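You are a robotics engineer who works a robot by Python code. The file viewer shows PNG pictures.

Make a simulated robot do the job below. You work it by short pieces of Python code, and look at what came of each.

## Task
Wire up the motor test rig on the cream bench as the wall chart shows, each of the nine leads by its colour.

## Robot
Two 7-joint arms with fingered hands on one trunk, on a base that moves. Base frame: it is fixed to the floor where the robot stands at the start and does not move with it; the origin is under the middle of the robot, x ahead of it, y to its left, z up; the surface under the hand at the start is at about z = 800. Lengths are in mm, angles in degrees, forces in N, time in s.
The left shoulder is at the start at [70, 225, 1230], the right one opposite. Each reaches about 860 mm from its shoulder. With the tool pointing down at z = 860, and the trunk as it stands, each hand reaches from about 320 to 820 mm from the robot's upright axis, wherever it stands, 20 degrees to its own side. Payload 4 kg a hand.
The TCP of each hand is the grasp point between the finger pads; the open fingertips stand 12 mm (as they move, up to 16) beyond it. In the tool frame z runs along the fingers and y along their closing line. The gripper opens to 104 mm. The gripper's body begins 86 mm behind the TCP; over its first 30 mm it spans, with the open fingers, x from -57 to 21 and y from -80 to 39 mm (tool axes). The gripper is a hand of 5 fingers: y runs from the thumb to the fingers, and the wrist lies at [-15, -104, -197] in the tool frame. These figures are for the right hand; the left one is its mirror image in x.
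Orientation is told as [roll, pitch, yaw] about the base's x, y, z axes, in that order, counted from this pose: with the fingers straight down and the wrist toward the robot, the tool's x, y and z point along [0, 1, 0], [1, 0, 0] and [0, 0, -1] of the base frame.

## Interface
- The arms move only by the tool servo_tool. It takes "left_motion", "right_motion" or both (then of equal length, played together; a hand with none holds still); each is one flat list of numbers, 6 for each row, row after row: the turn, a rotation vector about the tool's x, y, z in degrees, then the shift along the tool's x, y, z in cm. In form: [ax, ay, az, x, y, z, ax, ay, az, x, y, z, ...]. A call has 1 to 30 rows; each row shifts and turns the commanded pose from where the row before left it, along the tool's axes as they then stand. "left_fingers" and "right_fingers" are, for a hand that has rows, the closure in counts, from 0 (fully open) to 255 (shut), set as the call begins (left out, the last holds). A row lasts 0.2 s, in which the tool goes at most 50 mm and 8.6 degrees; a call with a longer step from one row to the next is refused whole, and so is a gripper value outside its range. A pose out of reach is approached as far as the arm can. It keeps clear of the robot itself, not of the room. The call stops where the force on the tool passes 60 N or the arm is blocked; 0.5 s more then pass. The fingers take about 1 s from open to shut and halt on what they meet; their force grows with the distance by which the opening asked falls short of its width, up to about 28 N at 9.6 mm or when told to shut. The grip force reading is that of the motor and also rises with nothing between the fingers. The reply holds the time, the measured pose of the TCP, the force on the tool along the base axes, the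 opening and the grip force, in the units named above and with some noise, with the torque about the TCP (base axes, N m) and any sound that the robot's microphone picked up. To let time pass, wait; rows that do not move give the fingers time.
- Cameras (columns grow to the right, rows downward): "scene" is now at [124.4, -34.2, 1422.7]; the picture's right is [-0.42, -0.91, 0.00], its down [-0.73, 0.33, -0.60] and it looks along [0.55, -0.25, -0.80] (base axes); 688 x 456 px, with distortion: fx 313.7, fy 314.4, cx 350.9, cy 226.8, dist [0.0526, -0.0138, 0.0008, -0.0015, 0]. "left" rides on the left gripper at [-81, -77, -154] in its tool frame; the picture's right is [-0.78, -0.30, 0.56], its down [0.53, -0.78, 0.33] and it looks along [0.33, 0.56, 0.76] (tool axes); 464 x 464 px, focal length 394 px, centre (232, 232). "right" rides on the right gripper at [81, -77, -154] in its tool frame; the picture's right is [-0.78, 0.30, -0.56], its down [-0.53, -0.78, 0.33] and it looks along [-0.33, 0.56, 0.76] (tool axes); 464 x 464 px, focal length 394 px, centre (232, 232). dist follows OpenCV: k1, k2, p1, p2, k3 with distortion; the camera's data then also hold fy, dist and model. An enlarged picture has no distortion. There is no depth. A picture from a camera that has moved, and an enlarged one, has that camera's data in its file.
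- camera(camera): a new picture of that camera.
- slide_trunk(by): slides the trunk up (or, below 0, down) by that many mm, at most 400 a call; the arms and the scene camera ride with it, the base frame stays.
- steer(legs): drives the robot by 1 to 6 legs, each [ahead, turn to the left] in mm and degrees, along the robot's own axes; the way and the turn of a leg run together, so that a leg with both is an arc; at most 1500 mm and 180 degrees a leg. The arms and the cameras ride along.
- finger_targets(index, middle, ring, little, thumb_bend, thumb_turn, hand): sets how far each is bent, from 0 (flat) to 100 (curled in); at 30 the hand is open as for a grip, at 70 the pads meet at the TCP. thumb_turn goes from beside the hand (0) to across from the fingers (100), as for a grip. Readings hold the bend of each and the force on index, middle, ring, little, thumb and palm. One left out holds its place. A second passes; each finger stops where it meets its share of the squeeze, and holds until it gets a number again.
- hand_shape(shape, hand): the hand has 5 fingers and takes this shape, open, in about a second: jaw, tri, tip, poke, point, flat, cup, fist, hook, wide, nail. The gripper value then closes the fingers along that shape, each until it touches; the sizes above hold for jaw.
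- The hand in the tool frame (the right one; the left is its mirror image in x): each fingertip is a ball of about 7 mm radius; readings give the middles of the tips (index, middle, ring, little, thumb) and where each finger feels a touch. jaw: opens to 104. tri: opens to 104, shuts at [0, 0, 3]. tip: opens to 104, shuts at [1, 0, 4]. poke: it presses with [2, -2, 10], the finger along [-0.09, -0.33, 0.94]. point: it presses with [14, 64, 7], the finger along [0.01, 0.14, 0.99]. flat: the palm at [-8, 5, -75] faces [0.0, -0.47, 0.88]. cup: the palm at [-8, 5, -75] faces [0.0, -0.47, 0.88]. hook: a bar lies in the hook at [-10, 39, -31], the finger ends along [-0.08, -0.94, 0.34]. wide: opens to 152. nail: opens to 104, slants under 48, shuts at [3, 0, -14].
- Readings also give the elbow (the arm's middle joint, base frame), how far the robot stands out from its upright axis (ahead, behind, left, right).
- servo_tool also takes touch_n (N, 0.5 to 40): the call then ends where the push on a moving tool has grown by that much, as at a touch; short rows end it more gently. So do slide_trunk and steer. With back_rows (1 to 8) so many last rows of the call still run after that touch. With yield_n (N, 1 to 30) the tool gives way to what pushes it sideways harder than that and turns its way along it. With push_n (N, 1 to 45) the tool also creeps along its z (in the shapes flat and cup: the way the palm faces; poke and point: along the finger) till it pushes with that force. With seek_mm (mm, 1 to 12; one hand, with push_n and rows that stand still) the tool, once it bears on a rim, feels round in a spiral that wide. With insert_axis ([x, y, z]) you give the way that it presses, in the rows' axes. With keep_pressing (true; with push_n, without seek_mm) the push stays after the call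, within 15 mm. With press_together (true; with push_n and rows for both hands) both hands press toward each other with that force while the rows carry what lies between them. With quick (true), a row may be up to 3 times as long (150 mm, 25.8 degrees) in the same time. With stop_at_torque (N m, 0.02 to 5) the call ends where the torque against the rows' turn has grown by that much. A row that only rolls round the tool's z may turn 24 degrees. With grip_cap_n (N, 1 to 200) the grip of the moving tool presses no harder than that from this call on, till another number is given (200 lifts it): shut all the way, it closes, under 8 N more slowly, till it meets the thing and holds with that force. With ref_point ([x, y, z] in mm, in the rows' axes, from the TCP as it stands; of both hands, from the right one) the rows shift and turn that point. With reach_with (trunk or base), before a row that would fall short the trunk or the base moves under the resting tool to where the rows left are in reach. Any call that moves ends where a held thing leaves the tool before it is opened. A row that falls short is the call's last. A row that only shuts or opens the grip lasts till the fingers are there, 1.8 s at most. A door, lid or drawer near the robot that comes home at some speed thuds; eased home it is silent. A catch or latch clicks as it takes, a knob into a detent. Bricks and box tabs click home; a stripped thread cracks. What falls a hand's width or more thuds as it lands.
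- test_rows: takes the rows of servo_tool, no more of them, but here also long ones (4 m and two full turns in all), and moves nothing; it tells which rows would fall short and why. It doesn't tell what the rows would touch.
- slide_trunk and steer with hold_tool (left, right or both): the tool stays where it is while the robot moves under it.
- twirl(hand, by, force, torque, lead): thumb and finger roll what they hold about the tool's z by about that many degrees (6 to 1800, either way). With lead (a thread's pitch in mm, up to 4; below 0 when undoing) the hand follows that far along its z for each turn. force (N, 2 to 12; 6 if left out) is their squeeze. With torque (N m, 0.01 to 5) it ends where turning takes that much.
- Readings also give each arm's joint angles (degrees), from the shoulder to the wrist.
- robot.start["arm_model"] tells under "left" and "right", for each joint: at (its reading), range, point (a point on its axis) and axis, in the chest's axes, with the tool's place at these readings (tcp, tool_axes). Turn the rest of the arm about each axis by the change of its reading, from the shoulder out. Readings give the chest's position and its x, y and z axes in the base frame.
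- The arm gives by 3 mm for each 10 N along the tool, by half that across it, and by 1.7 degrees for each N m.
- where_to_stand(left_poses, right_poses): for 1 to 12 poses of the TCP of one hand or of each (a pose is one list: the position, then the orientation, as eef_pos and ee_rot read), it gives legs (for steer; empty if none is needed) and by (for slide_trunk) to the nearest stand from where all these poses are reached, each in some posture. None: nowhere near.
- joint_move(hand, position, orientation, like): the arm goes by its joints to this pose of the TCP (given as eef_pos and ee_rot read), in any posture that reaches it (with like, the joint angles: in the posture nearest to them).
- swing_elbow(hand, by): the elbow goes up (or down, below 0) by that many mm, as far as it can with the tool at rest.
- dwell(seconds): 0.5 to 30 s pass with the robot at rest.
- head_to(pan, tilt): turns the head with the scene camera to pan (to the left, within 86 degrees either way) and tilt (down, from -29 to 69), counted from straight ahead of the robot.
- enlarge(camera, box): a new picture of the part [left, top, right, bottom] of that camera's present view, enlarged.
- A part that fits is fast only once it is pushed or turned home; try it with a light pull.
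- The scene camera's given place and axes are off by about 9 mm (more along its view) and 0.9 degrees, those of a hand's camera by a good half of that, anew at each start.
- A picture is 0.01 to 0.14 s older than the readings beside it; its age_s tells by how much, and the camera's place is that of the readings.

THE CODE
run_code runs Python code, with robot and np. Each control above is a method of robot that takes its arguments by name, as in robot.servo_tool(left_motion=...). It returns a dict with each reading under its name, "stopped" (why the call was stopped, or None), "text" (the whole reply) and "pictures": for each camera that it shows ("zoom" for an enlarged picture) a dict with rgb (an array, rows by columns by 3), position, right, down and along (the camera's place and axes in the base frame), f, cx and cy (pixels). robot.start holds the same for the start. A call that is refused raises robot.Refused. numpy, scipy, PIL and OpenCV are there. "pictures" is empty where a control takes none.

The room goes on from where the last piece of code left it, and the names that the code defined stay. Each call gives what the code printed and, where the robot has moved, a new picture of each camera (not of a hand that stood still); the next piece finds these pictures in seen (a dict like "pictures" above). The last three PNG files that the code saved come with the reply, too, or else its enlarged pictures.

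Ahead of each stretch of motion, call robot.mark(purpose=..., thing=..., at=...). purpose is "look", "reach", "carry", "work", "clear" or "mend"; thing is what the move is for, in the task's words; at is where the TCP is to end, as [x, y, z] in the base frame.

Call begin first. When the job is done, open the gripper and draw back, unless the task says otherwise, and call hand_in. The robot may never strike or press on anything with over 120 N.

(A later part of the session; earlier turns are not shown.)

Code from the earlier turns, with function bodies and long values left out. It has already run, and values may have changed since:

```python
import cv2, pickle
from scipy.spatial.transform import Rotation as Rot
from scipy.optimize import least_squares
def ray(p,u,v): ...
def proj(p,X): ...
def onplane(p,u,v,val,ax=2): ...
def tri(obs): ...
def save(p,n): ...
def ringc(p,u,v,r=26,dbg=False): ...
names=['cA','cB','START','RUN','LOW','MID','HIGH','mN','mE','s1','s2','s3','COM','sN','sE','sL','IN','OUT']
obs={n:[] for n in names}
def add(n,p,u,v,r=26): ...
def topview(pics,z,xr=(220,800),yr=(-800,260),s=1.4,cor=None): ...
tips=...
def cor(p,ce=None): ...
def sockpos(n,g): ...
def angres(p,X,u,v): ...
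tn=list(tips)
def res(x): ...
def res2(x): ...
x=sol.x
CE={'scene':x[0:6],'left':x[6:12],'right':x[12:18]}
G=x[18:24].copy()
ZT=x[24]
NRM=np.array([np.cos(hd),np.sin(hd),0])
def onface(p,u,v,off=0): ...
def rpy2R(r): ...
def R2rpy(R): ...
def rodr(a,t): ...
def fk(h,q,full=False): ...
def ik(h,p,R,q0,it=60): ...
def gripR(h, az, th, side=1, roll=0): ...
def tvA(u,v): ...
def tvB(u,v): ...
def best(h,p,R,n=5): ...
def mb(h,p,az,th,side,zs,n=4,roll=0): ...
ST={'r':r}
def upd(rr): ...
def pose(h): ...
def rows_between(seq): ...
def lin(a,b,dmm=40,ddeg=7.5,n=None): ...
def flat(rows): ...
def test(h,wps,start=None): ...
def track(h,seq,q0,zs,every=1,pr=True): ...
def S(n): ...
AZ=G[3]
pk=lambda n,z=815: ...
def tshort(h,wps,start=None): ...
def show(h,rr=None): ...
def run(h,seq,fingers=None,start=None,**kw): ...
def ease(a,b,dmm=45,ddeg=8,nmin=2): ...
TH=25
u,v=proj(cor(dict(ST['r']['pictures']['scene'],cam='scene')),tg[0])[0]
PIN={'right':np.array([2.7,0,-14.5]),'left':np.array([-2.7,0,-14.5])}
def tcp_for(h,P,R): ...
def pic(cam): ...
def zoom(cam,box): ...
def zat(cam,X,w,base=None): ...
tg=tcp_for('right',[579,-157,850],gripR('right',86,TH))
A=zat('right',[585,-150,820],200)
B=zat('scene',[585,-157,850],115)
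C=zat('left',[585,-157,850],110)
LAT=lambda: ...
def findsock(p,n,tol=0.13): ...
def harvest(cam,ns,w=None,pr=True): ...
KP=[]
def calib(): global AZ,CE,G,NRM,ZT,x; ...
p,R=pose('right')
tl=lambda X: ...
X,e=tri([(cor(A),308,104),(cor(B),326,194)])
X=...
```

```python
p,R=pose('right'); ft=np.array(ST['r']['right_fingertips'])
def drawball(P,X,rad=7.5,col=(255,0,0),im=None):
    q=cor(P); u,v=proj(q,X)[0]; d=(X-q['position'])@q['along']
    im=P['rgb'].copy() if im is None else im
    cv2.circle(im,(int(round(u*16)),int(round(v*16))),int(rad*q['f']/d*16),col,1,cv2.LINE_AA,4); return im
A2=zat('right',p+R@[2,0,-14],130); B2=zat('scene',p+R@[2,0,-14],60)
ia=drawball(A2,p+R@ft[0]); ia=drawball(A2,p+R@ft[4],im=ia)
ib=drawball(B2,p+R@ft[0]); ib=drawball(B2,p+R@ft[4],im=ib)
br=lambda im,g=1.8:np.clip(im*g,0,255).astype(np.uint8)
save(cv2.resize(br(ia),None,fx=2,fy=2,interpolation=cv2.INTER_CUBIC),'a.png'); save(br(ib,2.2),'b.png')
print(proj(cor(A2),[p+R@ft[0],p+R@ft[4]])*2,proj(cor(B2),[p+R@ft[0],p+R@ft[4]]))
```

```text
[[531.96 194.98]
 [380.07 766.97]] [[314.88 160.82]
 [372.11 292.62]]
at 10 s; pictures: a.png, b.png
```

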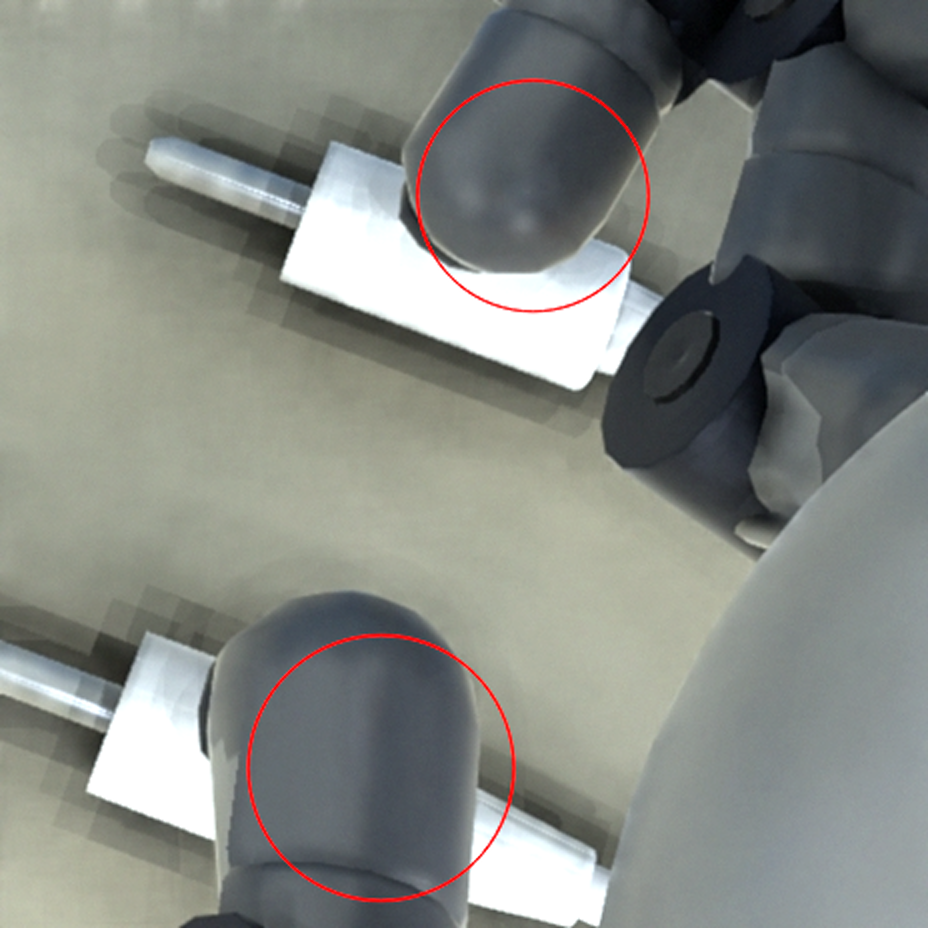

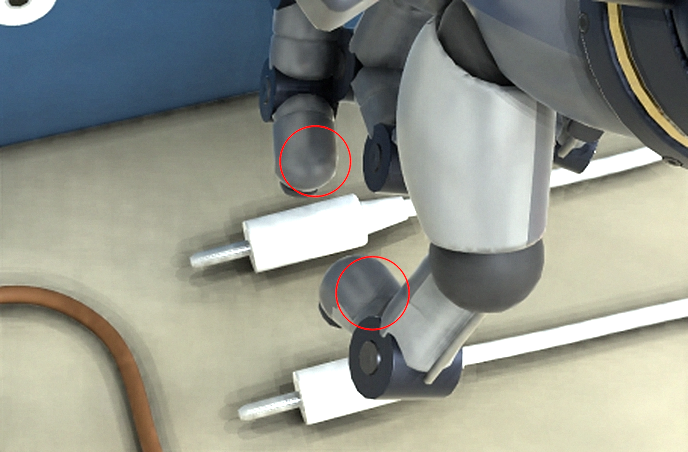

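```python
KP+= [(A2,p+R@ft[0],511/2,165/2,0.15),(A2,p+R@ft[4],343/2,724/2,0.15),(B2,p+R@ft[0],304.5,159,0.04),(B2,p+R@ft[4],357,293,0.04)]
calib()
for P,X,u,v,sg in KP: print(proj(cor(P),X)[0]-[u,v])
t1=tri([(cor(A),189,100),(cor(B),267,245)]); t2=tri([(cor(A),121,261),(cor(B),292,323)]); print(t1,t2)
for nm,(a,b) in dict(wh2=((121,261),(337,341)),wh1=((189,100),(345,157))).items():
    T=onplane(cor(A),*a,t2[0][2]); Bk=onplane(cor(A),*b,t2[0][2]); d=T-Bk; print(nm,T,np.linalg.norm(d),np.degrees(np.arctan2(d[1],d[0])))
print(onplane(cor(A),248,98,806)-onplane(cor(A),233,141,806))
```

```text
[[  4.8   -0.39 -13.31   0.98   0.05   0.6 ]
 [  3.38   0.35  -0.18  -0.15   0.35  -0.25]
 [  1.26  -0.14   3.77  -0.64  -0.23  -0.13]]
[698.   116.85 849.47  -6.48  40.    74.   804.26] [0.65 0.41 0.73 0.05 0.03 0.09 2.21] rms 0.25 2.1
[-3.59 -0.08]
[2.71 2.66]
[-1.92  0.21]
[ 2.39 -2.04]
(array([ 619.63, -134.79,  805.96]), [0.0, 0.0]) (array([ 575.49, -131.51,  806.69]), [0.0, 0.0])
wh2 [ 575.51 -131.46  806.69] 51.03911180529027 86.19201362590138
wh1 [ 619.25 -134.8   806.69] 41.148266084284906 86.23568803442913
[12.78 -0.67  0.  ]
at 10 s; pictures: none, as the robot has not moved
```

```python
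def dvec(az): return np.array([np.cos(np.radians(az)),np.sin(np.radians(az)),0])
h='right'; az=86.2; P=np.array([575.5,-131.5,0])-30*dvec(az); Rg=gripR(h,az,TH)
robot.mark(purpose='reach',thing='white lead, first plug',at=tcp_for(h,[P[0],P[1],807],Rg)[0].tolist())
a=tcp_for(h,[P[0],P[1],814],Rg)
run(h,lin(pose(h),a,14)); show(h)
b=tcp_for(h,[P[0],P[1],803],Rg)
run(h,lin(a,b,2),start=a,touch_n=2); show(h)
p,R=pose(h); print('pinch',p+R@PIN[h],[p+R@np.array(ST['r'][h+'_fingertips'][i]) for i in (0,4)])
save(br(zat('right',p+R@PIN[h],170)['rgb'],1.5),'a.png')
```

```text
t 10.8 stop: None | {'eef_pos': [572.3, -157.6, 800.7], 'ee_rot': [24.7, 0.1, -3.9], 'ft_force': [-0.6, -0.4, 0.9], 'ft_torque': [0.0, -0.02, 0.0], 'finger_gap': 24.1, 'grip_force': 0.1, 'bend': [71.0, 93.0, 95.0, 96.0, 50.0, 100.0], 'finger forces': [0.0, 0.0, 0.0, 0.1, 0.0, 0.1], 'fingertips': [[2.3, 20.0, -12.7], [-8.9, -4.4, -48.5], [-25.1, -7.0, -54.6], [-36.5, -7.9, -60.8], [1.9, -19.8, -15.3]], 'joint angles': [28.5, 39.5, -48.1, 93.1, -145.3, 44.4, -124.7], 'elbow': [207.1, -423.4, 1005.3]}
  >> right joints allow a turn about the tool's z of: [160.0, -20.0]
t 12.3 stop: stopped in row 5 (right hand): the force on the tool changed by as much as was asked; the commanded pose now lies on the row's line, as far along as the tool got | {'eef_pos': [572.8, -158.0, 793.3], 'ee_rot': [24.7, 0.0, -4.0], 'ft_force': [-0.3, 0.8, 1.0], 'ft_torque': [-0.03, 0.0, -0.03], 'finger_gap': 24.1, 'grip_force': 0.1, 'bend': [71.0, 93.0, 95.0, 96.0, 50.0, 100.0], 'finger forces': [0.9, 0.0, 0.0, 0.1, 0.1, 0.1], 'fingertips': [[2.6, 19.2, -14.0], [-8.9, -4.4, -48.5], [-25.1, -7.0, -54.6], [-36.5, -7.9, -60.8], [1.9, -19.8, -15.3]], 'touch': [[-2.7, 16.1, -7.2], None, None, None, None], 'joint angles': [28.3, 39.2, -48.3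, 92.2, -145.5, 43.6, -124.9], 'elbow': [206.3, -422.3, 1004.1]}
  >> right joints allow a turn about the tool's z of: [160.0, -20.0]
  >> stopped in row 5 (right hand): the force on the tool changed by as much as was asked; the commanded pose now lies on the row's line, as far along as the tool got
pinch [ 572.55 -161.6   807.6 ] [array([ 591.71, -162.82,  807.11]), array([ 552.72, -161.27,  807.99])]
at 12 s; pictures: scene, right, a.png
```

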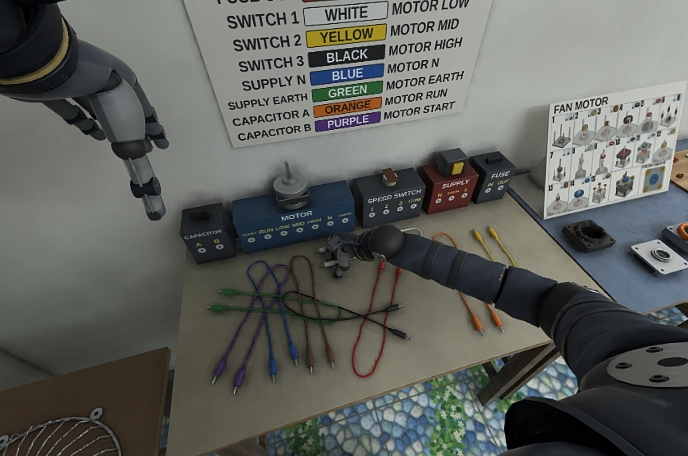

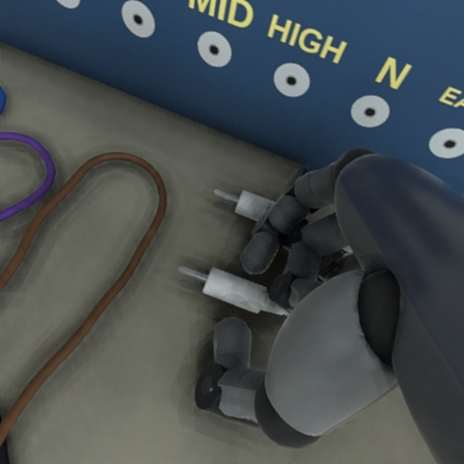

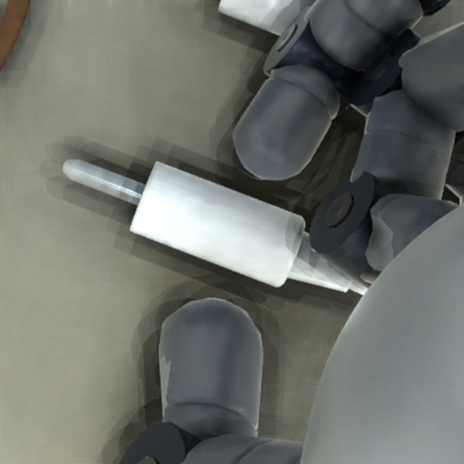

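```python
p,R=pose(h); dn=(R.T@[0,0,-1.]).round(4).tolist()
upd(robot.servo_tool(right_motion=[0]*6*2,right_fingers=255,grip_cap_n=5,push_n=3,insert_axis=dn)); show(h)
p,R=pose(h); print('pinch',p+R@PIN[h],[p+R@np.array(ST['r'][h+'_fingertips'][i]) for i in (0,4)])
save(br(zat('right',p+R@PIN[h],170)['rgb'],1.5),'a.png')
```

```text
t 13.8 stop: None | {'eef_pos': [572.0, -158.9, 793.0], 'ee_rot': [24.7, -0.1, -4.0], 'ft_force': [-0.5, 0.4, 2.9], 'mean force': [0.2, -0.16, 3.41], 'ft_torque': [0.03, -0.02, -0.01], 'finger_gap': 8.4, 'grip_force': 4.8, 'bend': [75.0, 96.0, 97.0, 98.0, 50.0, 100.0], 'finger forces': [4.7, 0.1, 0.0, 0.0, 5.9, 0.0], 'fingertips': [[3.6, 9.1, -14.5], [-9.5, -3.2, -51.2], [-25.3, -6.9, -58.4], [-36.2, -7.8, -64.9], [3.2, -13.2, -16.0]], 'touch': [[2.6, 5.2, -13.2], None, None, None, [0.7, -10.1, -13.1]], 'joint angles': [28.2, 39.2, -48.4, 92.2, -145.6, 43.4, -124.9], 'elbow': [208.6, -421.3, 1002.6]}
  >> right joints allow a turn about the tool's z of: [160.0, -20.0]
pinch [ 571.72 -162.5   807.3 ] [array([ 580.86, -162.31,  807.69]), array([ 558.54, -161.75,  808.85])]
at 14 s; pictures: scene, right, a.png
```

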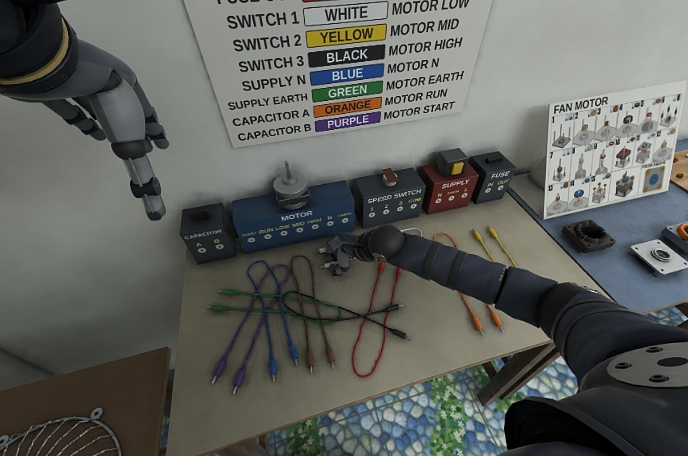

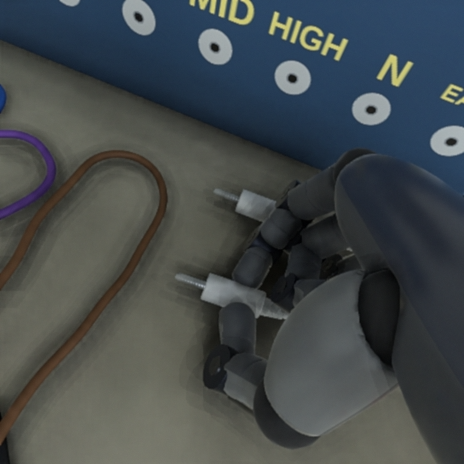

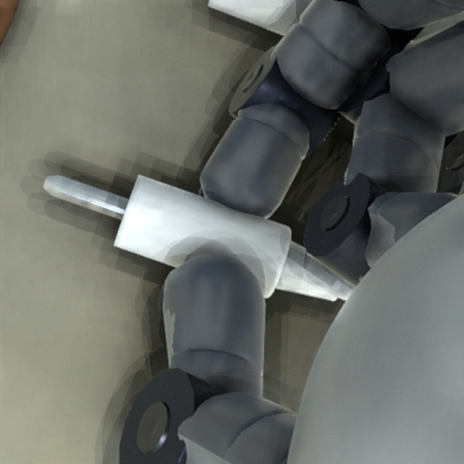

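```python
from scipy.interpolate import CubicSpline, PchipInterpolator
def curve(h,keys,dmm=42,ddeg=7.8,pin=None):
    # keys: (pinch point, az, tilt, roll); smooth path through them, cut into equal rows
    K=np.array([np.r_[k[0],k[1:]] for k in keys],float)
    d=np.maximum(np.linalg.norm(np.diff(K[:,:3],axis=0),axis=1)/dmm,np.linalg.norm(np.diff(K[:,3:],axis=0),axis=1)/ddeg)+1e-3
    t=np.r_[0,np.cumsum(d)]; f=PchipInterpolator(t,K); tt=np.linspace(0,t[-1],240); V=f(tt)
    pn=PIN[h] if pin is None else pin
    def mk(v): Rm=gripR(h,v[3],v[4],1,v[5]); return (v[:3]-Rm@pn,Rm)
    ps=[mk(v) for v in V]
    c=np.r_[0,np.cumsum([max(np.linalg.norm(b[0]-a[0])/dmm,np.degrees(Rot.from_matrix(a[1].T@b[1]).magnitude())/ddeg) for a,b in zip(ps[:-1],ps[1:])])]
    n=max(1,int(np.ceil(c[-1]))); w=np.ones(n+2); w[0]=0.5; w[-1]=0.3; w[-2]=0.7; s=np.cumsum(w)/w.sum()*c[-1]
    return [mk(f(np.interp(k,c,tt))) for k in s]
def state(h):
    p,R=pose(h); sg=1 if h=='right' else -1
    d=R@np.array([sg*np.cos(np.radians(TH)),0,np.sin(np.radians(TH))]); az=np.degrees(np.arctan2(d[1],d[0]))
    Rr=R@gripR(h,az,TH).T; ro=np.degrees(Rot.from_matrix(Rr).as_rotvec()@dvec(az))
    return (p+R@PIN[h],az,TH,ro)
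def tseq(h,seq):
    s=seq if len(seq)<=30 else [seq[int(round(i))] for i in np.linspace(0,len(seq)-1,30)]
    return tshort(h,s)
s0=state(h); print(s0)
for ro in (15,20,25):
    seq=curve(h,[s0,(s0[0]+[-3,0,28],s0[1],TH,0),(np.array([578,-215,860]),50,TH,ro*0.6),(S('s1')-NRM*55,AZ,TH,ro)])
    print(ro,len(seq),tseq(h,seq),'|',tseq(h,seq+[tcp_for(h,S('s1')-NRM*12,gripR(h,AZ,TH,1,ro))]))
```

```text
(array([ 571.72, -162.5 ,  807.3 ]), np.float64(85.99947639670528), 25, np.float64(-0.10000114232563548))
15 15 ok | ok
20 15 ok | ok
25 16 ok | ok
at 14 s; pictures: scene
```

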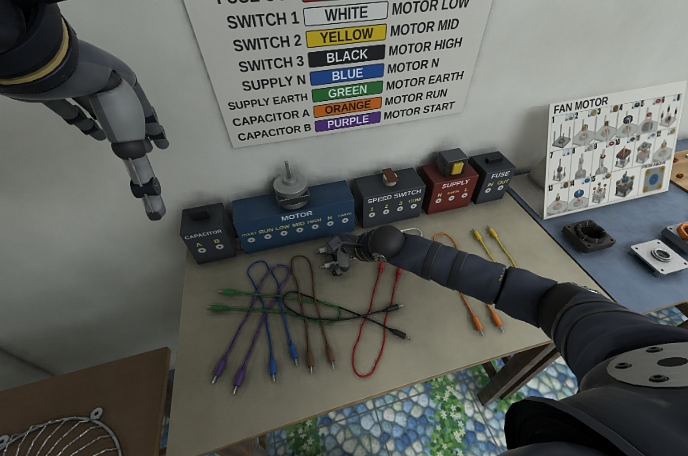

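```python
robot.mark(purpose='carry',thing='white lead to SWITCH 1',at=tcp_for(h,S('s1')-NRM*16,gripR(h,AZ,TH,1,20))[0].tolist())
p,R=pose(h)
run(h,[(p,R)]+lin((p,R),(p+[0,0,24],R),8),fingers=255,grip_cap_n=16); show(h)
p,R=pose(h)
A=zat('right',p+R@PIN[h],170); B=zat('scene',p+R@PIN[h],70)
save(br(A['rgb'],1.5),'a.png'); save(br(B['rgb'],1.6),'b.png')
```

```text
t 15.0 stop: None | {'eef_pos': [571.8, -158.0, 816.0], 'ee_rot': [24.7, 0.0, -4.0], 'ft_force': [-0.3, 0.0, -0.2], 'ft_torque': [-0.02, -0.02, -0.01], 'finger_gap': 5.1, 'grip_force': 7.2, 'bend': [75.0, 100.0, 100.0, 100.0, 50.0, 100.0], 'finger forces': [5.8, 0.1, 0.0, 0.0, 6.1, 0.1], 'fingertips': [[3.7, 8.8, -12.4], [-9.8, -2.8, -57.6], [-25.5, -4.7, -66.1], [-37.1, -5.4, -70.0], [3.2, -12.8, -15.4]], 'touch': [[2.4, 3.8, -11.7], None, None, None, [2.0, -6.8, -12.3]], 'joint angles': [29.6, 40.6, -47.8, 95.5, -144.5, 46.6, -123.9], 'elbow': [206.8, -431.9, 1011.0]}
  >> right joints allow a turn about the tool's z of: [170.0, -20.0]
at 15 s; pictures: scene, right, a.png, b.png
```

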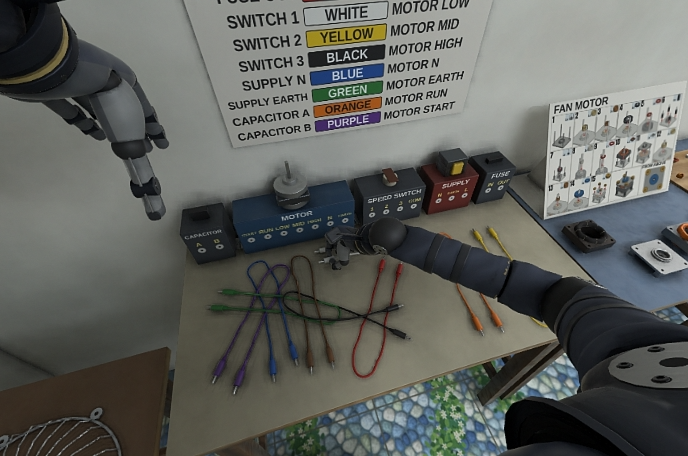

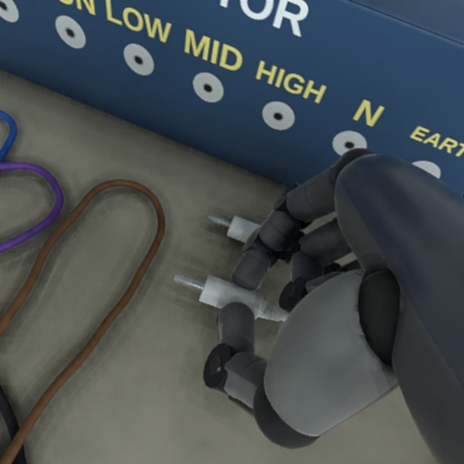

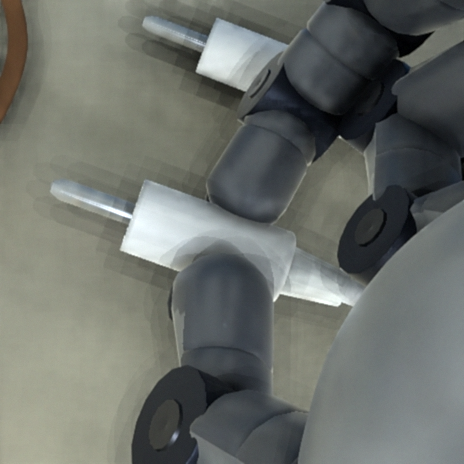

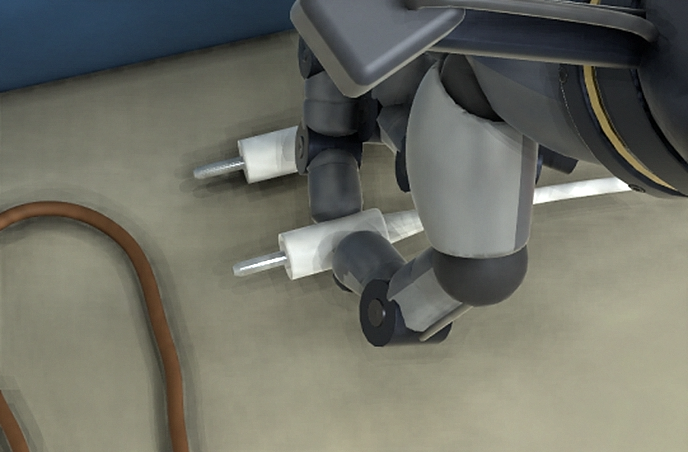

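```python
p,R=pose(h)
T,e=tri([(cor(A),50,187),(cor(B),233,271)]); print(T,e,R.T@(T-p))
F,e=tri([(cor(A),134,216),(cor(B),284,257)]); print(F,e,R.T@(F-p))
Bk,e=tri([(cor(A),287,268),(cor(B),386,227)]); print(Bk,e,R.T@(Bk-p))
d=(T-Bk); print(np.linalg.norm(d),np.degrees(np.arctan2(d[1],d[0])),np.degrees(np.arcsin(d[2]/np.linalg.norm(d))))
```

```text
[ 571.27 -131.43  827.96] [0.3, 0.3] [29.05 -2.39  0.19]
[ 571.91 -145.36  825.69] [0.6, 0.6] [15.51 -0.77 -3.52]
[ 569.71 -171.63  827.79] [0.2, 0.2] [ -7.56  -1.13 -16.45]
40.228715166013444 87.79034996980033 0.25357111186693665
at 15 s; pictures: none, as the robot has not moved
```

```python
TIP=np.array([29.3,-2.3,0.2]); DT=np.array([np.cos(np.radians(TH)),0,np.sin(np.radians(TH))])
PIN['right']=TIP-30*DT
s0=state(h); ro=20
seq=curve(h,[s0,(np.array([576,-215,862]),50,TH,ro*0.6),(S('s1')-NRM*45,AZ,TH,ro)])
print(tseq(h,seq))
run(h,seq); show(h)
p,R=pose(h); X=p+R@TIP; print(X,S('s1'))
A=zat('right',X+NRM*2,200); B=zat('scene',X,80)
save(br(A['rgb'],1.5),'a.png'); save(br(B['rgb'],1.6),'b.png')
```

```text
ok
t 18.3 stop: None | {'eef_pos': [608.6, -303.7, 837.8], 'ee_rot': [25.0, 20.0, -96.4], 'ft_force': [-1.3, 0.1, -0.3], 'ft_torque': [-0.02, -0.03, 0.02], 'finger_gap': 5.4, 'grip_force': 7.1, 'bend': [75.0, 100.0, 100.0, 100.0, 50.0, 100.0], 'finger forces': [5.7, 0.0, 0.1, 0.0, 5.9, 0.0], 'fingertips': [[3.8, 8.0, -12.7], [-9.8, -2.8, -57.6], [-25.5, -4.7, -66.1], [-37.1, -5.4, -70.0], [3.2, -12.8, -15.4]], 'touch': [[2.8, 3.5, -12.2], None, None, None, [1.0, -6.9, -12.8]], 'joint angles': [42.1, 39.6, -52.4, 88.1, -152.5, 88.8, -35.2], 'elbow': [254.9, -428.1, 1039.9]}
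  >> right joints allow a turn about the tool's z of: [260.0, -30.0]
[ 634.85 -308.67  850.05] [ 649.68 -308.37  849.47]
at 18 s; pictures: scene, right, a.png, b.png
```

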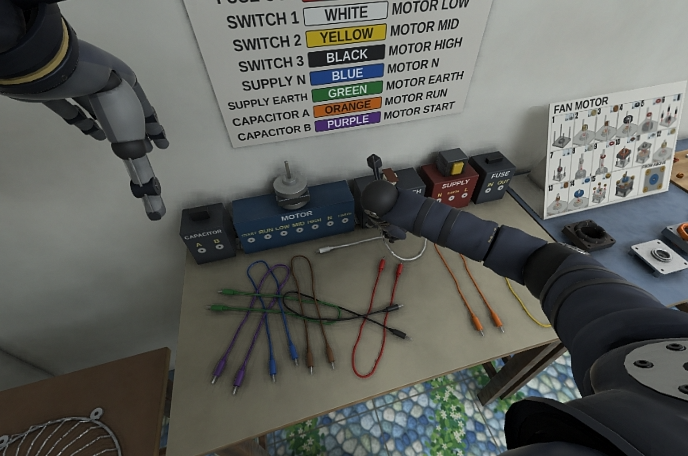

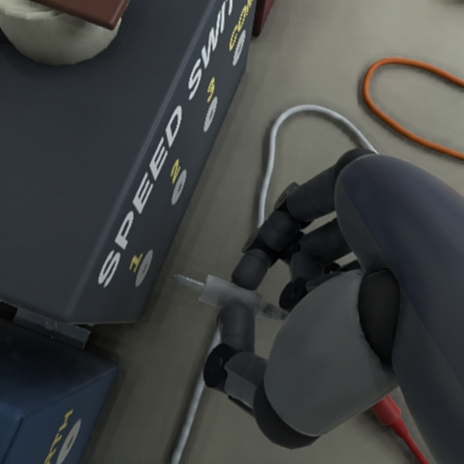

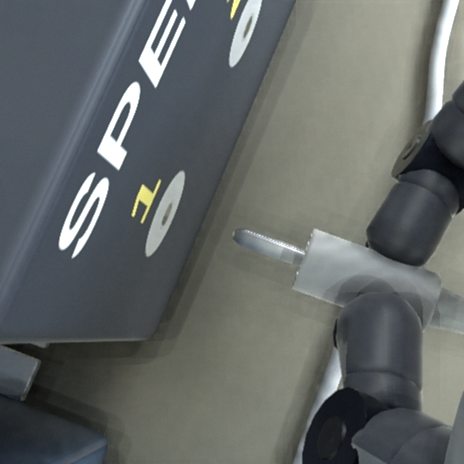

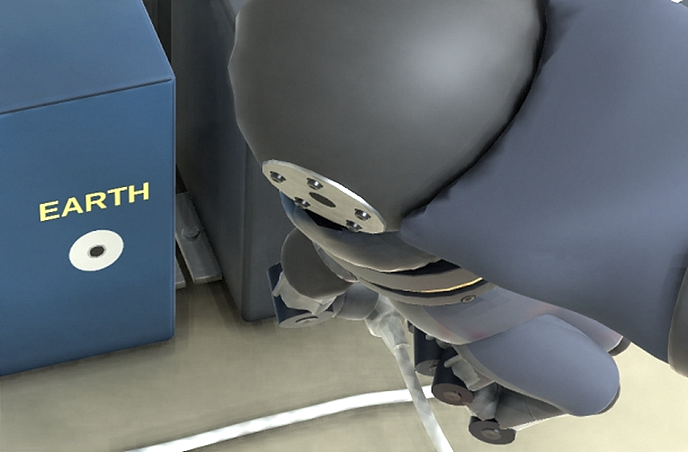

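```python
harvest('right',names); harvest('scene',names)
calib()
p,R=pose(h); X=p+R@TIP
A=zat('right',X,120); q=cor(A)
im=br(A['rgb'],1.6); im=cv2.resize(im,None,fx=2,fy=2,interpolation=cv2.INTER_CUBIC)
def mark_pts(im,q,pts,sc=2,col=(255,0,0)):
    for u,v in proj(q,pts): cv2.drawMarker(im,(int(round((u+.5)*sc-.5)),int(round((v+.5)*sc-.5))),col,cv2.MARKER_CROSS,9,1)
mark_pts(im,q,[p+R@(TIP-k*DT) for k in (0,13.5,39.5)]); mark_pts(im,q,[S('s1')-NRM*k for k in (0,5,10,15)],col=(0,255,0))
save(im,'a.png')
B=zat('scene',p+R@(TIP-45*DT),60); im=br(B['rgb'],1.4); mark_pts(im,cor(B),[p+R@(TIP-k*DT) for k in (30,39.5,50)],1); save(im,'b.png')
```

```text
right [('s1', 1.05, np.float64(1.0)), ('s2', 1.06, np.float64(1.1)), ('s3', 1.06, np.float64(1.2)), ('COM', 1.06, np.float64(1.4))]
scene [('cA', 1.03, np.float64(0.6)), ('cB', 1.03, np.float64(0.6)), ('START', 1.03, np.float64(0.6)), ('RUN', 1.04, np.float64(0.6)), ('LOW', 1.04, np.float64(0.6)), ('MID', 1.03, np.float64(0.6)), ('HIGH', 1.05, np.float64(0.6)), ('mN', 1.03, np.float64(0.6)), ('mE', 1.03, np.float64(0.6)), ('sE', 1.03, np.float64(0.6)), ('sL', 1.03, np.float64(0.6)), ('IN', 1.03, np.float64(0.6)), ('OUT', 1.03, np.float64(0.5))]
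[[  5.16  -0.63 -13.64   0.95   0.07   0.6 ]
 [  3.55   0.43  -0.38  -0.16   0.39  -0.22]
 [  1.58   0.3    4.19  -0.66  -0.27  -0.21]]
[697.37 116.4  849.36  -6.49  40.    74.   804.42] [0.43 0.29 0.68 0.05 0.03 0.09 2.18] rms 0.4 2.2
at 18 s; pictures: a.png, b.png
```

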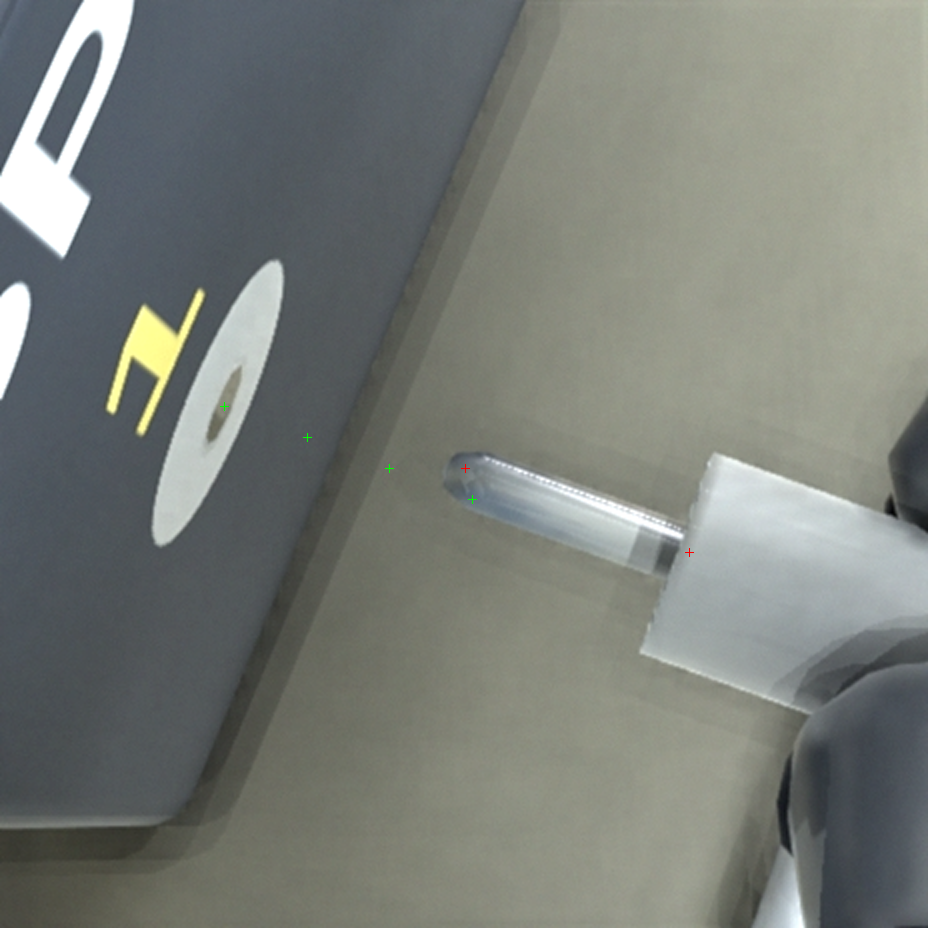

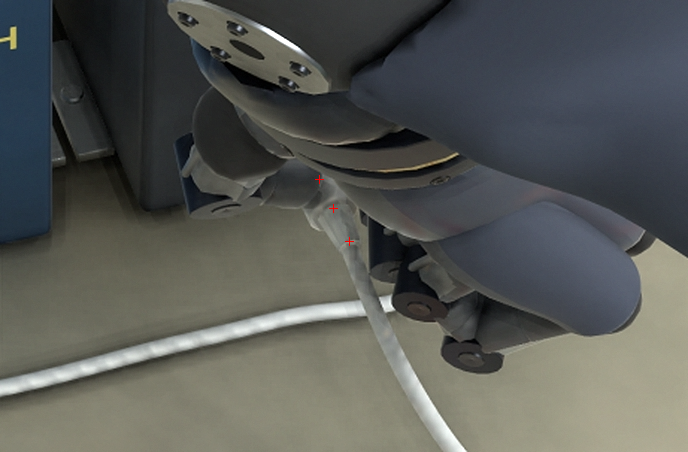

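```python
def rel(h,n,tip=None):
    p,R=pose(h); X=p+R@(TIP if tip is None else tip)-S(n); return np.array([X@NRM,X@LAT(),X[2]])
def frc(h):
    f=np.array(ST['r'][h+'_ft_force']); return np.array([f@NRM,f@LAT(),f[2]])
p,R=pose(h)
o,d=ray(cor(A),443/2,470/2); X=o+d*((p+R@TIP-o)@d); TIP=R.T@(X-p); print(TIP,rel(h,'s1'))
Rg=gripR(h,AZ,TH,1,20)
at=lambda n,dep,dl=0,dz=0:(S(n)+NRM*dep+LAT()*dl+[0,0,dz]-Rg@TIP,Rg)
robot.mark(purpose='work',thing='white lead into SWITCH 1',at=at('s1',13.5)[0].tolist())
seq=lin(pose(h),at('s1',-4),4)+lin(at('s1',-4),at('s1',13),2)
run(h,seq,touch_n=4); show(h); print(rel(h,'s1'),frc(h))
p,R=pose(h)
A=zat('right',S('s1')-NRM*12,150); save(cv2.resize(br(A['rgb'],1.6),None,fx=1.5,fy=1.5),'a.png')
```

```text
[30.23 -2.86  0.76] [-13.02  -0.86   0.78]
t 21.0 stop: stopped in row 11 (right hand): the force on the tool changed by as much as was asked; the commanded pose now lies on the row's line, as far along as the tool got | {'eef_pos': [629.3, -304.1, 837.0], 'ee_rot': [25.1, 20.0, -96.2], 'ft_force': [1.2, 1.0, 0.5], 'ft_torque': [-0.01, 0.02, 0.03], 'finger_gap': 4.0, 'grip_force': 15.4, 'bend': [75.0, 100.0, 100.0, 100.0, 50.0, 100.0], 'finger forces': [13.6, 0.0, 0.0, 0.0, 14.2, 0.0], 'fingertips': [[2.6, 7.6, -13.5], [-9.8, -2.8, -57.6], [-25.5, -4.7, -66.1], [-37.1, -5.4, -70.0], [2.8, -11.1, -15.6]], 'touch': [[2.9, 3.7, -10.5], None, None, None, [3.7, -7.3, -10.7]], 'joint angles': [46.4, 38.4, -56.4, 82.9, -150.4, 86.1, -35.4], 'elbow': [275.1, -416.0, 1053.3]}
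  >> right joints allow a turn about the tool's z of: [270.0, -40.0]
  >> stopped in row 11 (right hand): the force on the tool changed by as much as was asked; the commanded pose now lies on the row's line, as far along as the tool got
[7.58 1.16 0.02] [1.08 1.13 0.5 ]
at 21 s; pictures: scene, right, a.png
```

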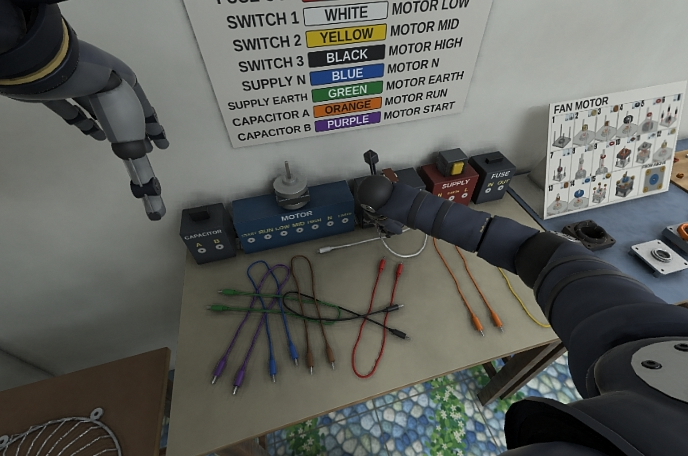

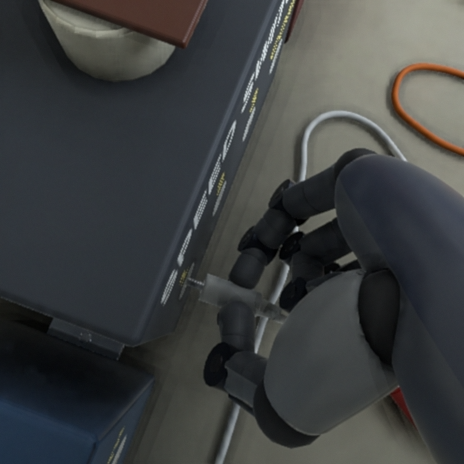

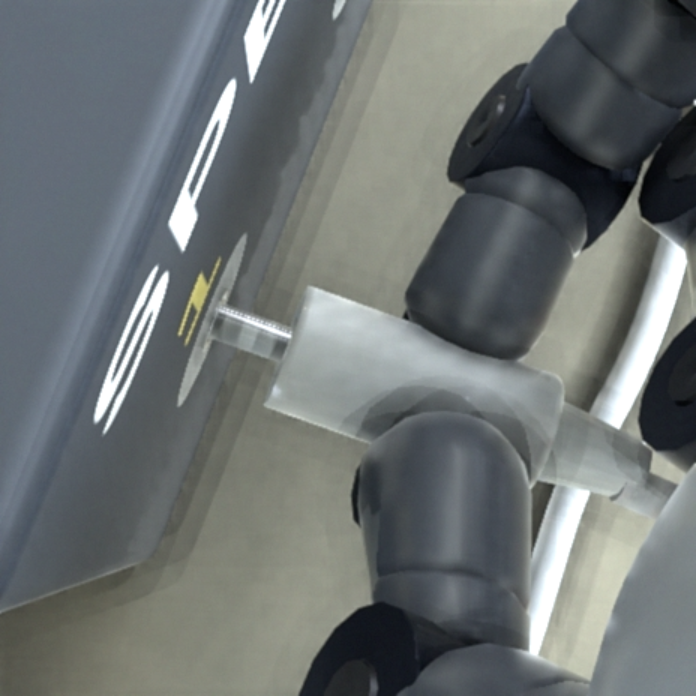

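```python
p,R=pose(h)
run(h,lin((p,R),(p+NRM*11,R),1.5),touch_n=13); show(h); print(rel(h,'s1'),frc(h))
A=zat('right',S('s1')-NRM*12,150); save(cv2.resize(br(A['rgb'],1.6),None,fx=1.5,fy=1.5),'a.png')
```

```text
t 23.1 stop: None | {'eef_pos': [632.4, -304.6, 836.6], 'ee_rot': [24.8, 19.8, -96.4], 'ft_force': [-11.2, 2.2, 0.6], 'ft_torque': [-0.03, -0.14, -0.07], 'finger_gap': 5.1, 'grip_force': 15.7, 'bend': [75.0, 100.0, 100.0, 100.0, 50.0, 100.0], 'finger forces': [15.8, 0.0, 0.0, 0.1, 16.9, 0.0], 'fingertips': [[4.2, 8.0, -13.1], [-9.8, -2.8, -57.6], [-24.7, -4.1, -66.5], [-37.5, -6.7, -71.5], [0.7, -12.2, -16.1]], 'touch': [[5.6, 4.2, -10.0], None, None, None, [3.9, -7.0, -10.9]], 'joint angles': [47.1, 37.7, -56.6, 81.1, -150.3, 85.7, -36.2], 'elbow': [274.5, -412.8, 1052.1]}
  >> right joints allow a turn about the tool's z of: [280.0, -40.0]
[10.77  1.01 -0.51] [-11.38   0.92   0.6 ]
at 23 s; pictures: scene, right, a.png
```

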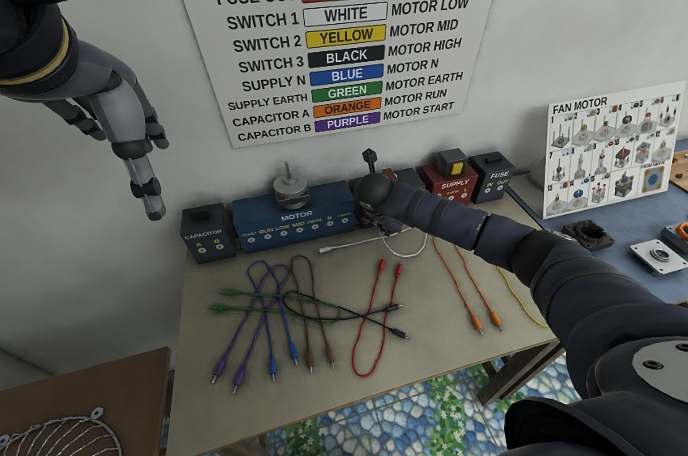

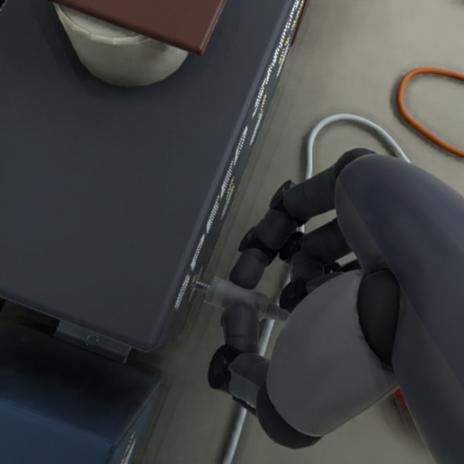

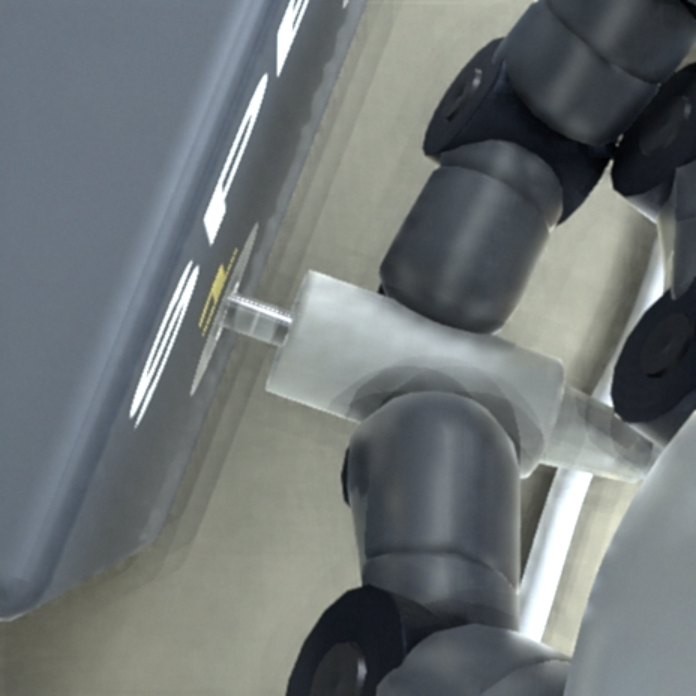

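```python
p,R=pose(h)
run(h,[(p,R),(p,R)]+lin((p,R),(p+NRM*6,R),1.5),fingers=255,grip_cap_n=200); show(h); print(rel(h,'s1'),frc(h))
A=zat('right',S('s1')-NRM*12,150); save(cv2.resize(br(A['rgb'],1.6),None,fx=1.5,fy=1.5),'a.png')
```

```text
t 25.0 stop: None | {'eef_pos': [635.7, -304.6, 837.7], 'ee_rot': [24.9, 19.7, -96.3], 'ft_force': [-17.5, 3.3, 1.8], 'ft_torque': [-0.04, -0.13, -0.03], 'finger_gap': 3.8, 'grip_force': 28.2, 'bend': [75.0, 100.0, 100.0, 100.0, 50.0, 100.0], 'finger forces': [25.3, 0.1, 0.1, 0.0, 27.6, 0.0], 'fingertips': [[4.2, 8.0, -13.1], [-9.8, -2.8, -57.6], [-24.8, -5.4, -65.3], [-37.1, -6.3, -69.4], [0.7, -12.2, -16.1]], 'touch': [[4.8, 3.7, -10.2], None, None, None, [3.3, -7.3, -11.4]], 'joint angles': [47.6, 37.2, -56.7, 79.8, -150.1, 85.4, -36.8], 'elbow': [282.4, -410.5, 1054.7]}
  >> right joints allow a turn about the tool's z of: [280.0, -40.0]
[14.03  1.44  0.64] [-17.76   1.3    1.8 ]
at 25 s; pictures: scene, right, a.png
```

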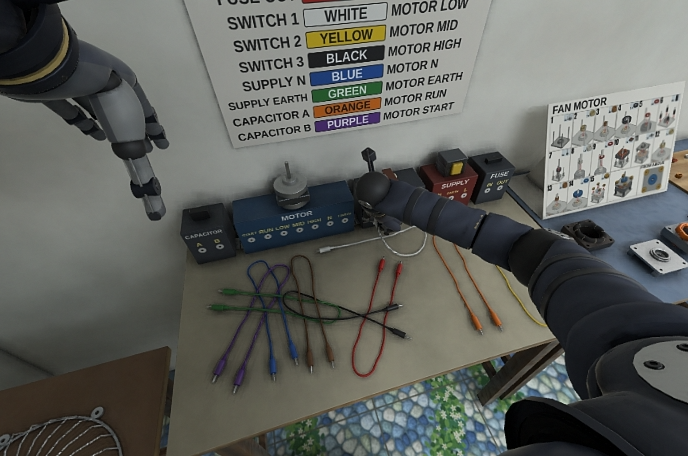

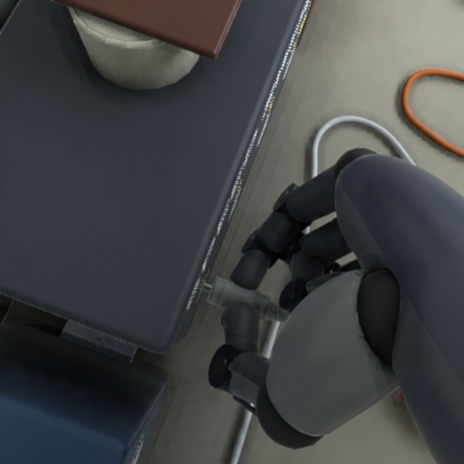

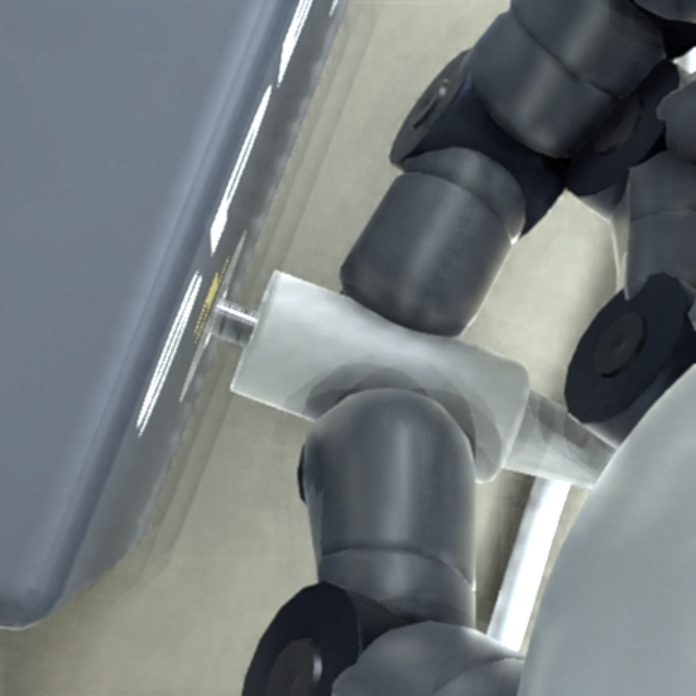

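```python
p,R=pose(h)
run(h,lin((p,R),(p+NRM*6,R),1.5)); show(h); print(rel(h,'s1'),frc(h))
A=zat('right',S('s1')-NRM*12,150); save(cv2.resize(br(A['rgb'],1.6),None,fx=1.5,fy=1.5),'a.png')
```

```text
t 26.2 stop: None | {'eef_pos': [641.2, -306.1, 836.7], 'ee_rot': [24.8, 19.8, -96.5], 'ft_force': [-19.7, 1.9, 5.2], 'ft_torque': [-0.02, -0.12, -0.12], 'finger_gap': 3.9, 'grip_force': 28.1, 'bend': [75.0, 100.0, 100.0, 100.0, 50.0, 100.0], 'finger forces': [27.4, 0.1, 0.0, 0.0, 29.1, 0.0], 'fingertips': [[4.2, 8.0, -13.1], [-9.8, -2.8, -57.6], [-24.8, -5.4, -65.3], [-37.1, -6.3, -69.4], [-0.4, -11.1, -15.3]], 'touch': [[4.2, 4.1, -9.5], None, None, None, [1.7, -7.6, -12.2]], 'joint angles': [48.3, 36.4, -56.8, 78.0, -150.1, 84.9, -37.3], 'elbow': [283.2, -408.4, 1054.9]}
  >> right joints allow a turn about the tool's z of: [280.0, -40.0]
  >> heard: snap
[19.68  0.47 -0.41] [-19.79  -0.34   5.2 ]
at 26 s; pictures: scene, right, a.png
```

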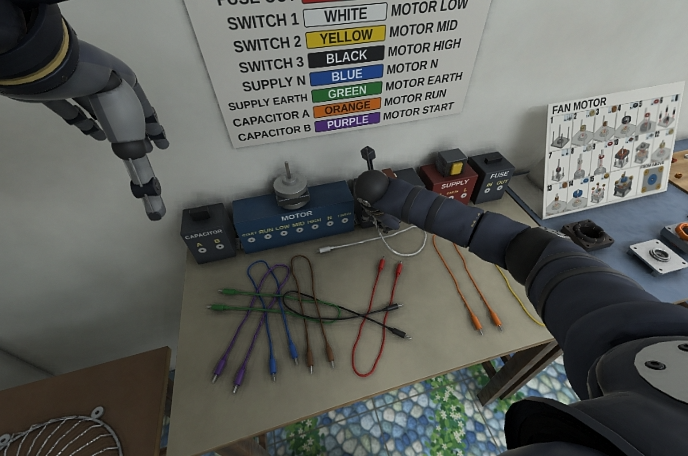

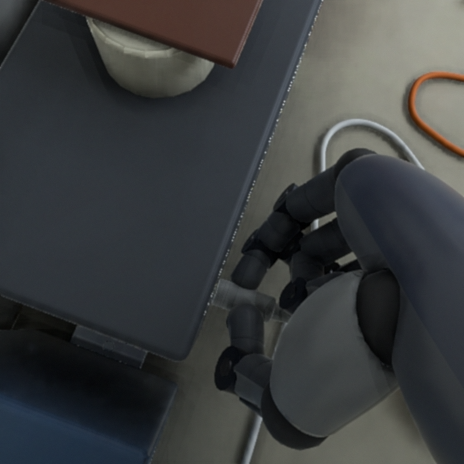

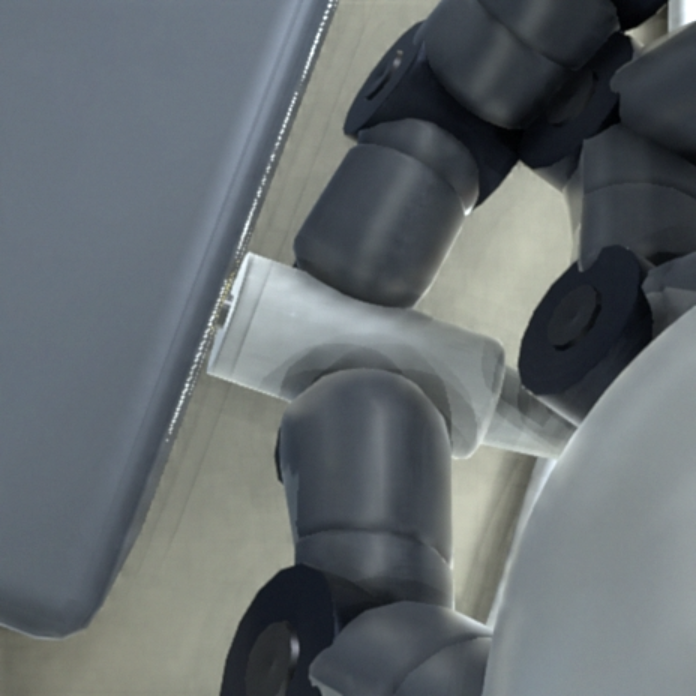

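```python
p,R=pose(h)
run(h,lin((p,R),(p-NRM*15,R),4)); show(h); print(rel(h,'s1'),frc(h))
A=zat('right',S('s1')-NRM*12,150); save(cv2.resize(br(A['rgb'],1.6),None,fx=1.5,fy=1.5),'a.png')
```

```text
t 27.3 stop: None | {'eef_pos': [638.7, -305.0, 838.0], 'ee_rot': [25.1, 19.9, -96.1], 'ft_force': [6.6, -2.6, 1.8], 'ft_torque': [0.02, 0.11, 0.03], 'finger_gap': 3.1, 'grip_force': 27.9, 'bend': [75.0, 100.0, 100.0, 100.0, 50.0, 100.0], 'finger forces': [26.1, 0.1, 0.0, 0.0, 26.7, 0.0], 'fingertips': [[4.2, 8.0, -13.1], [-9.8, -2.8, -57.6], [-24.8, -5.4, -65.3], [-37.1, -6.3, -69.4], [1.0, -11.9, -15.4]], 'touch': [[3.4, 4.1, -10.3], None, None, None, [2.9, -6.8, -10.7]], 'joint angles': [47.6, 37.5, -56.7, 80.5, -150.3, 85.3, -36.2], 'elbow': [276.8, -413.0, 1053.5]}
  >> right joints allow a turn about the tool's z of: [280.0, -40.0]
[17.02  1.4   1.02] [ 6.85 -1.84  1.8 ]
at 27 s; pictures: scene, left, a.png
```

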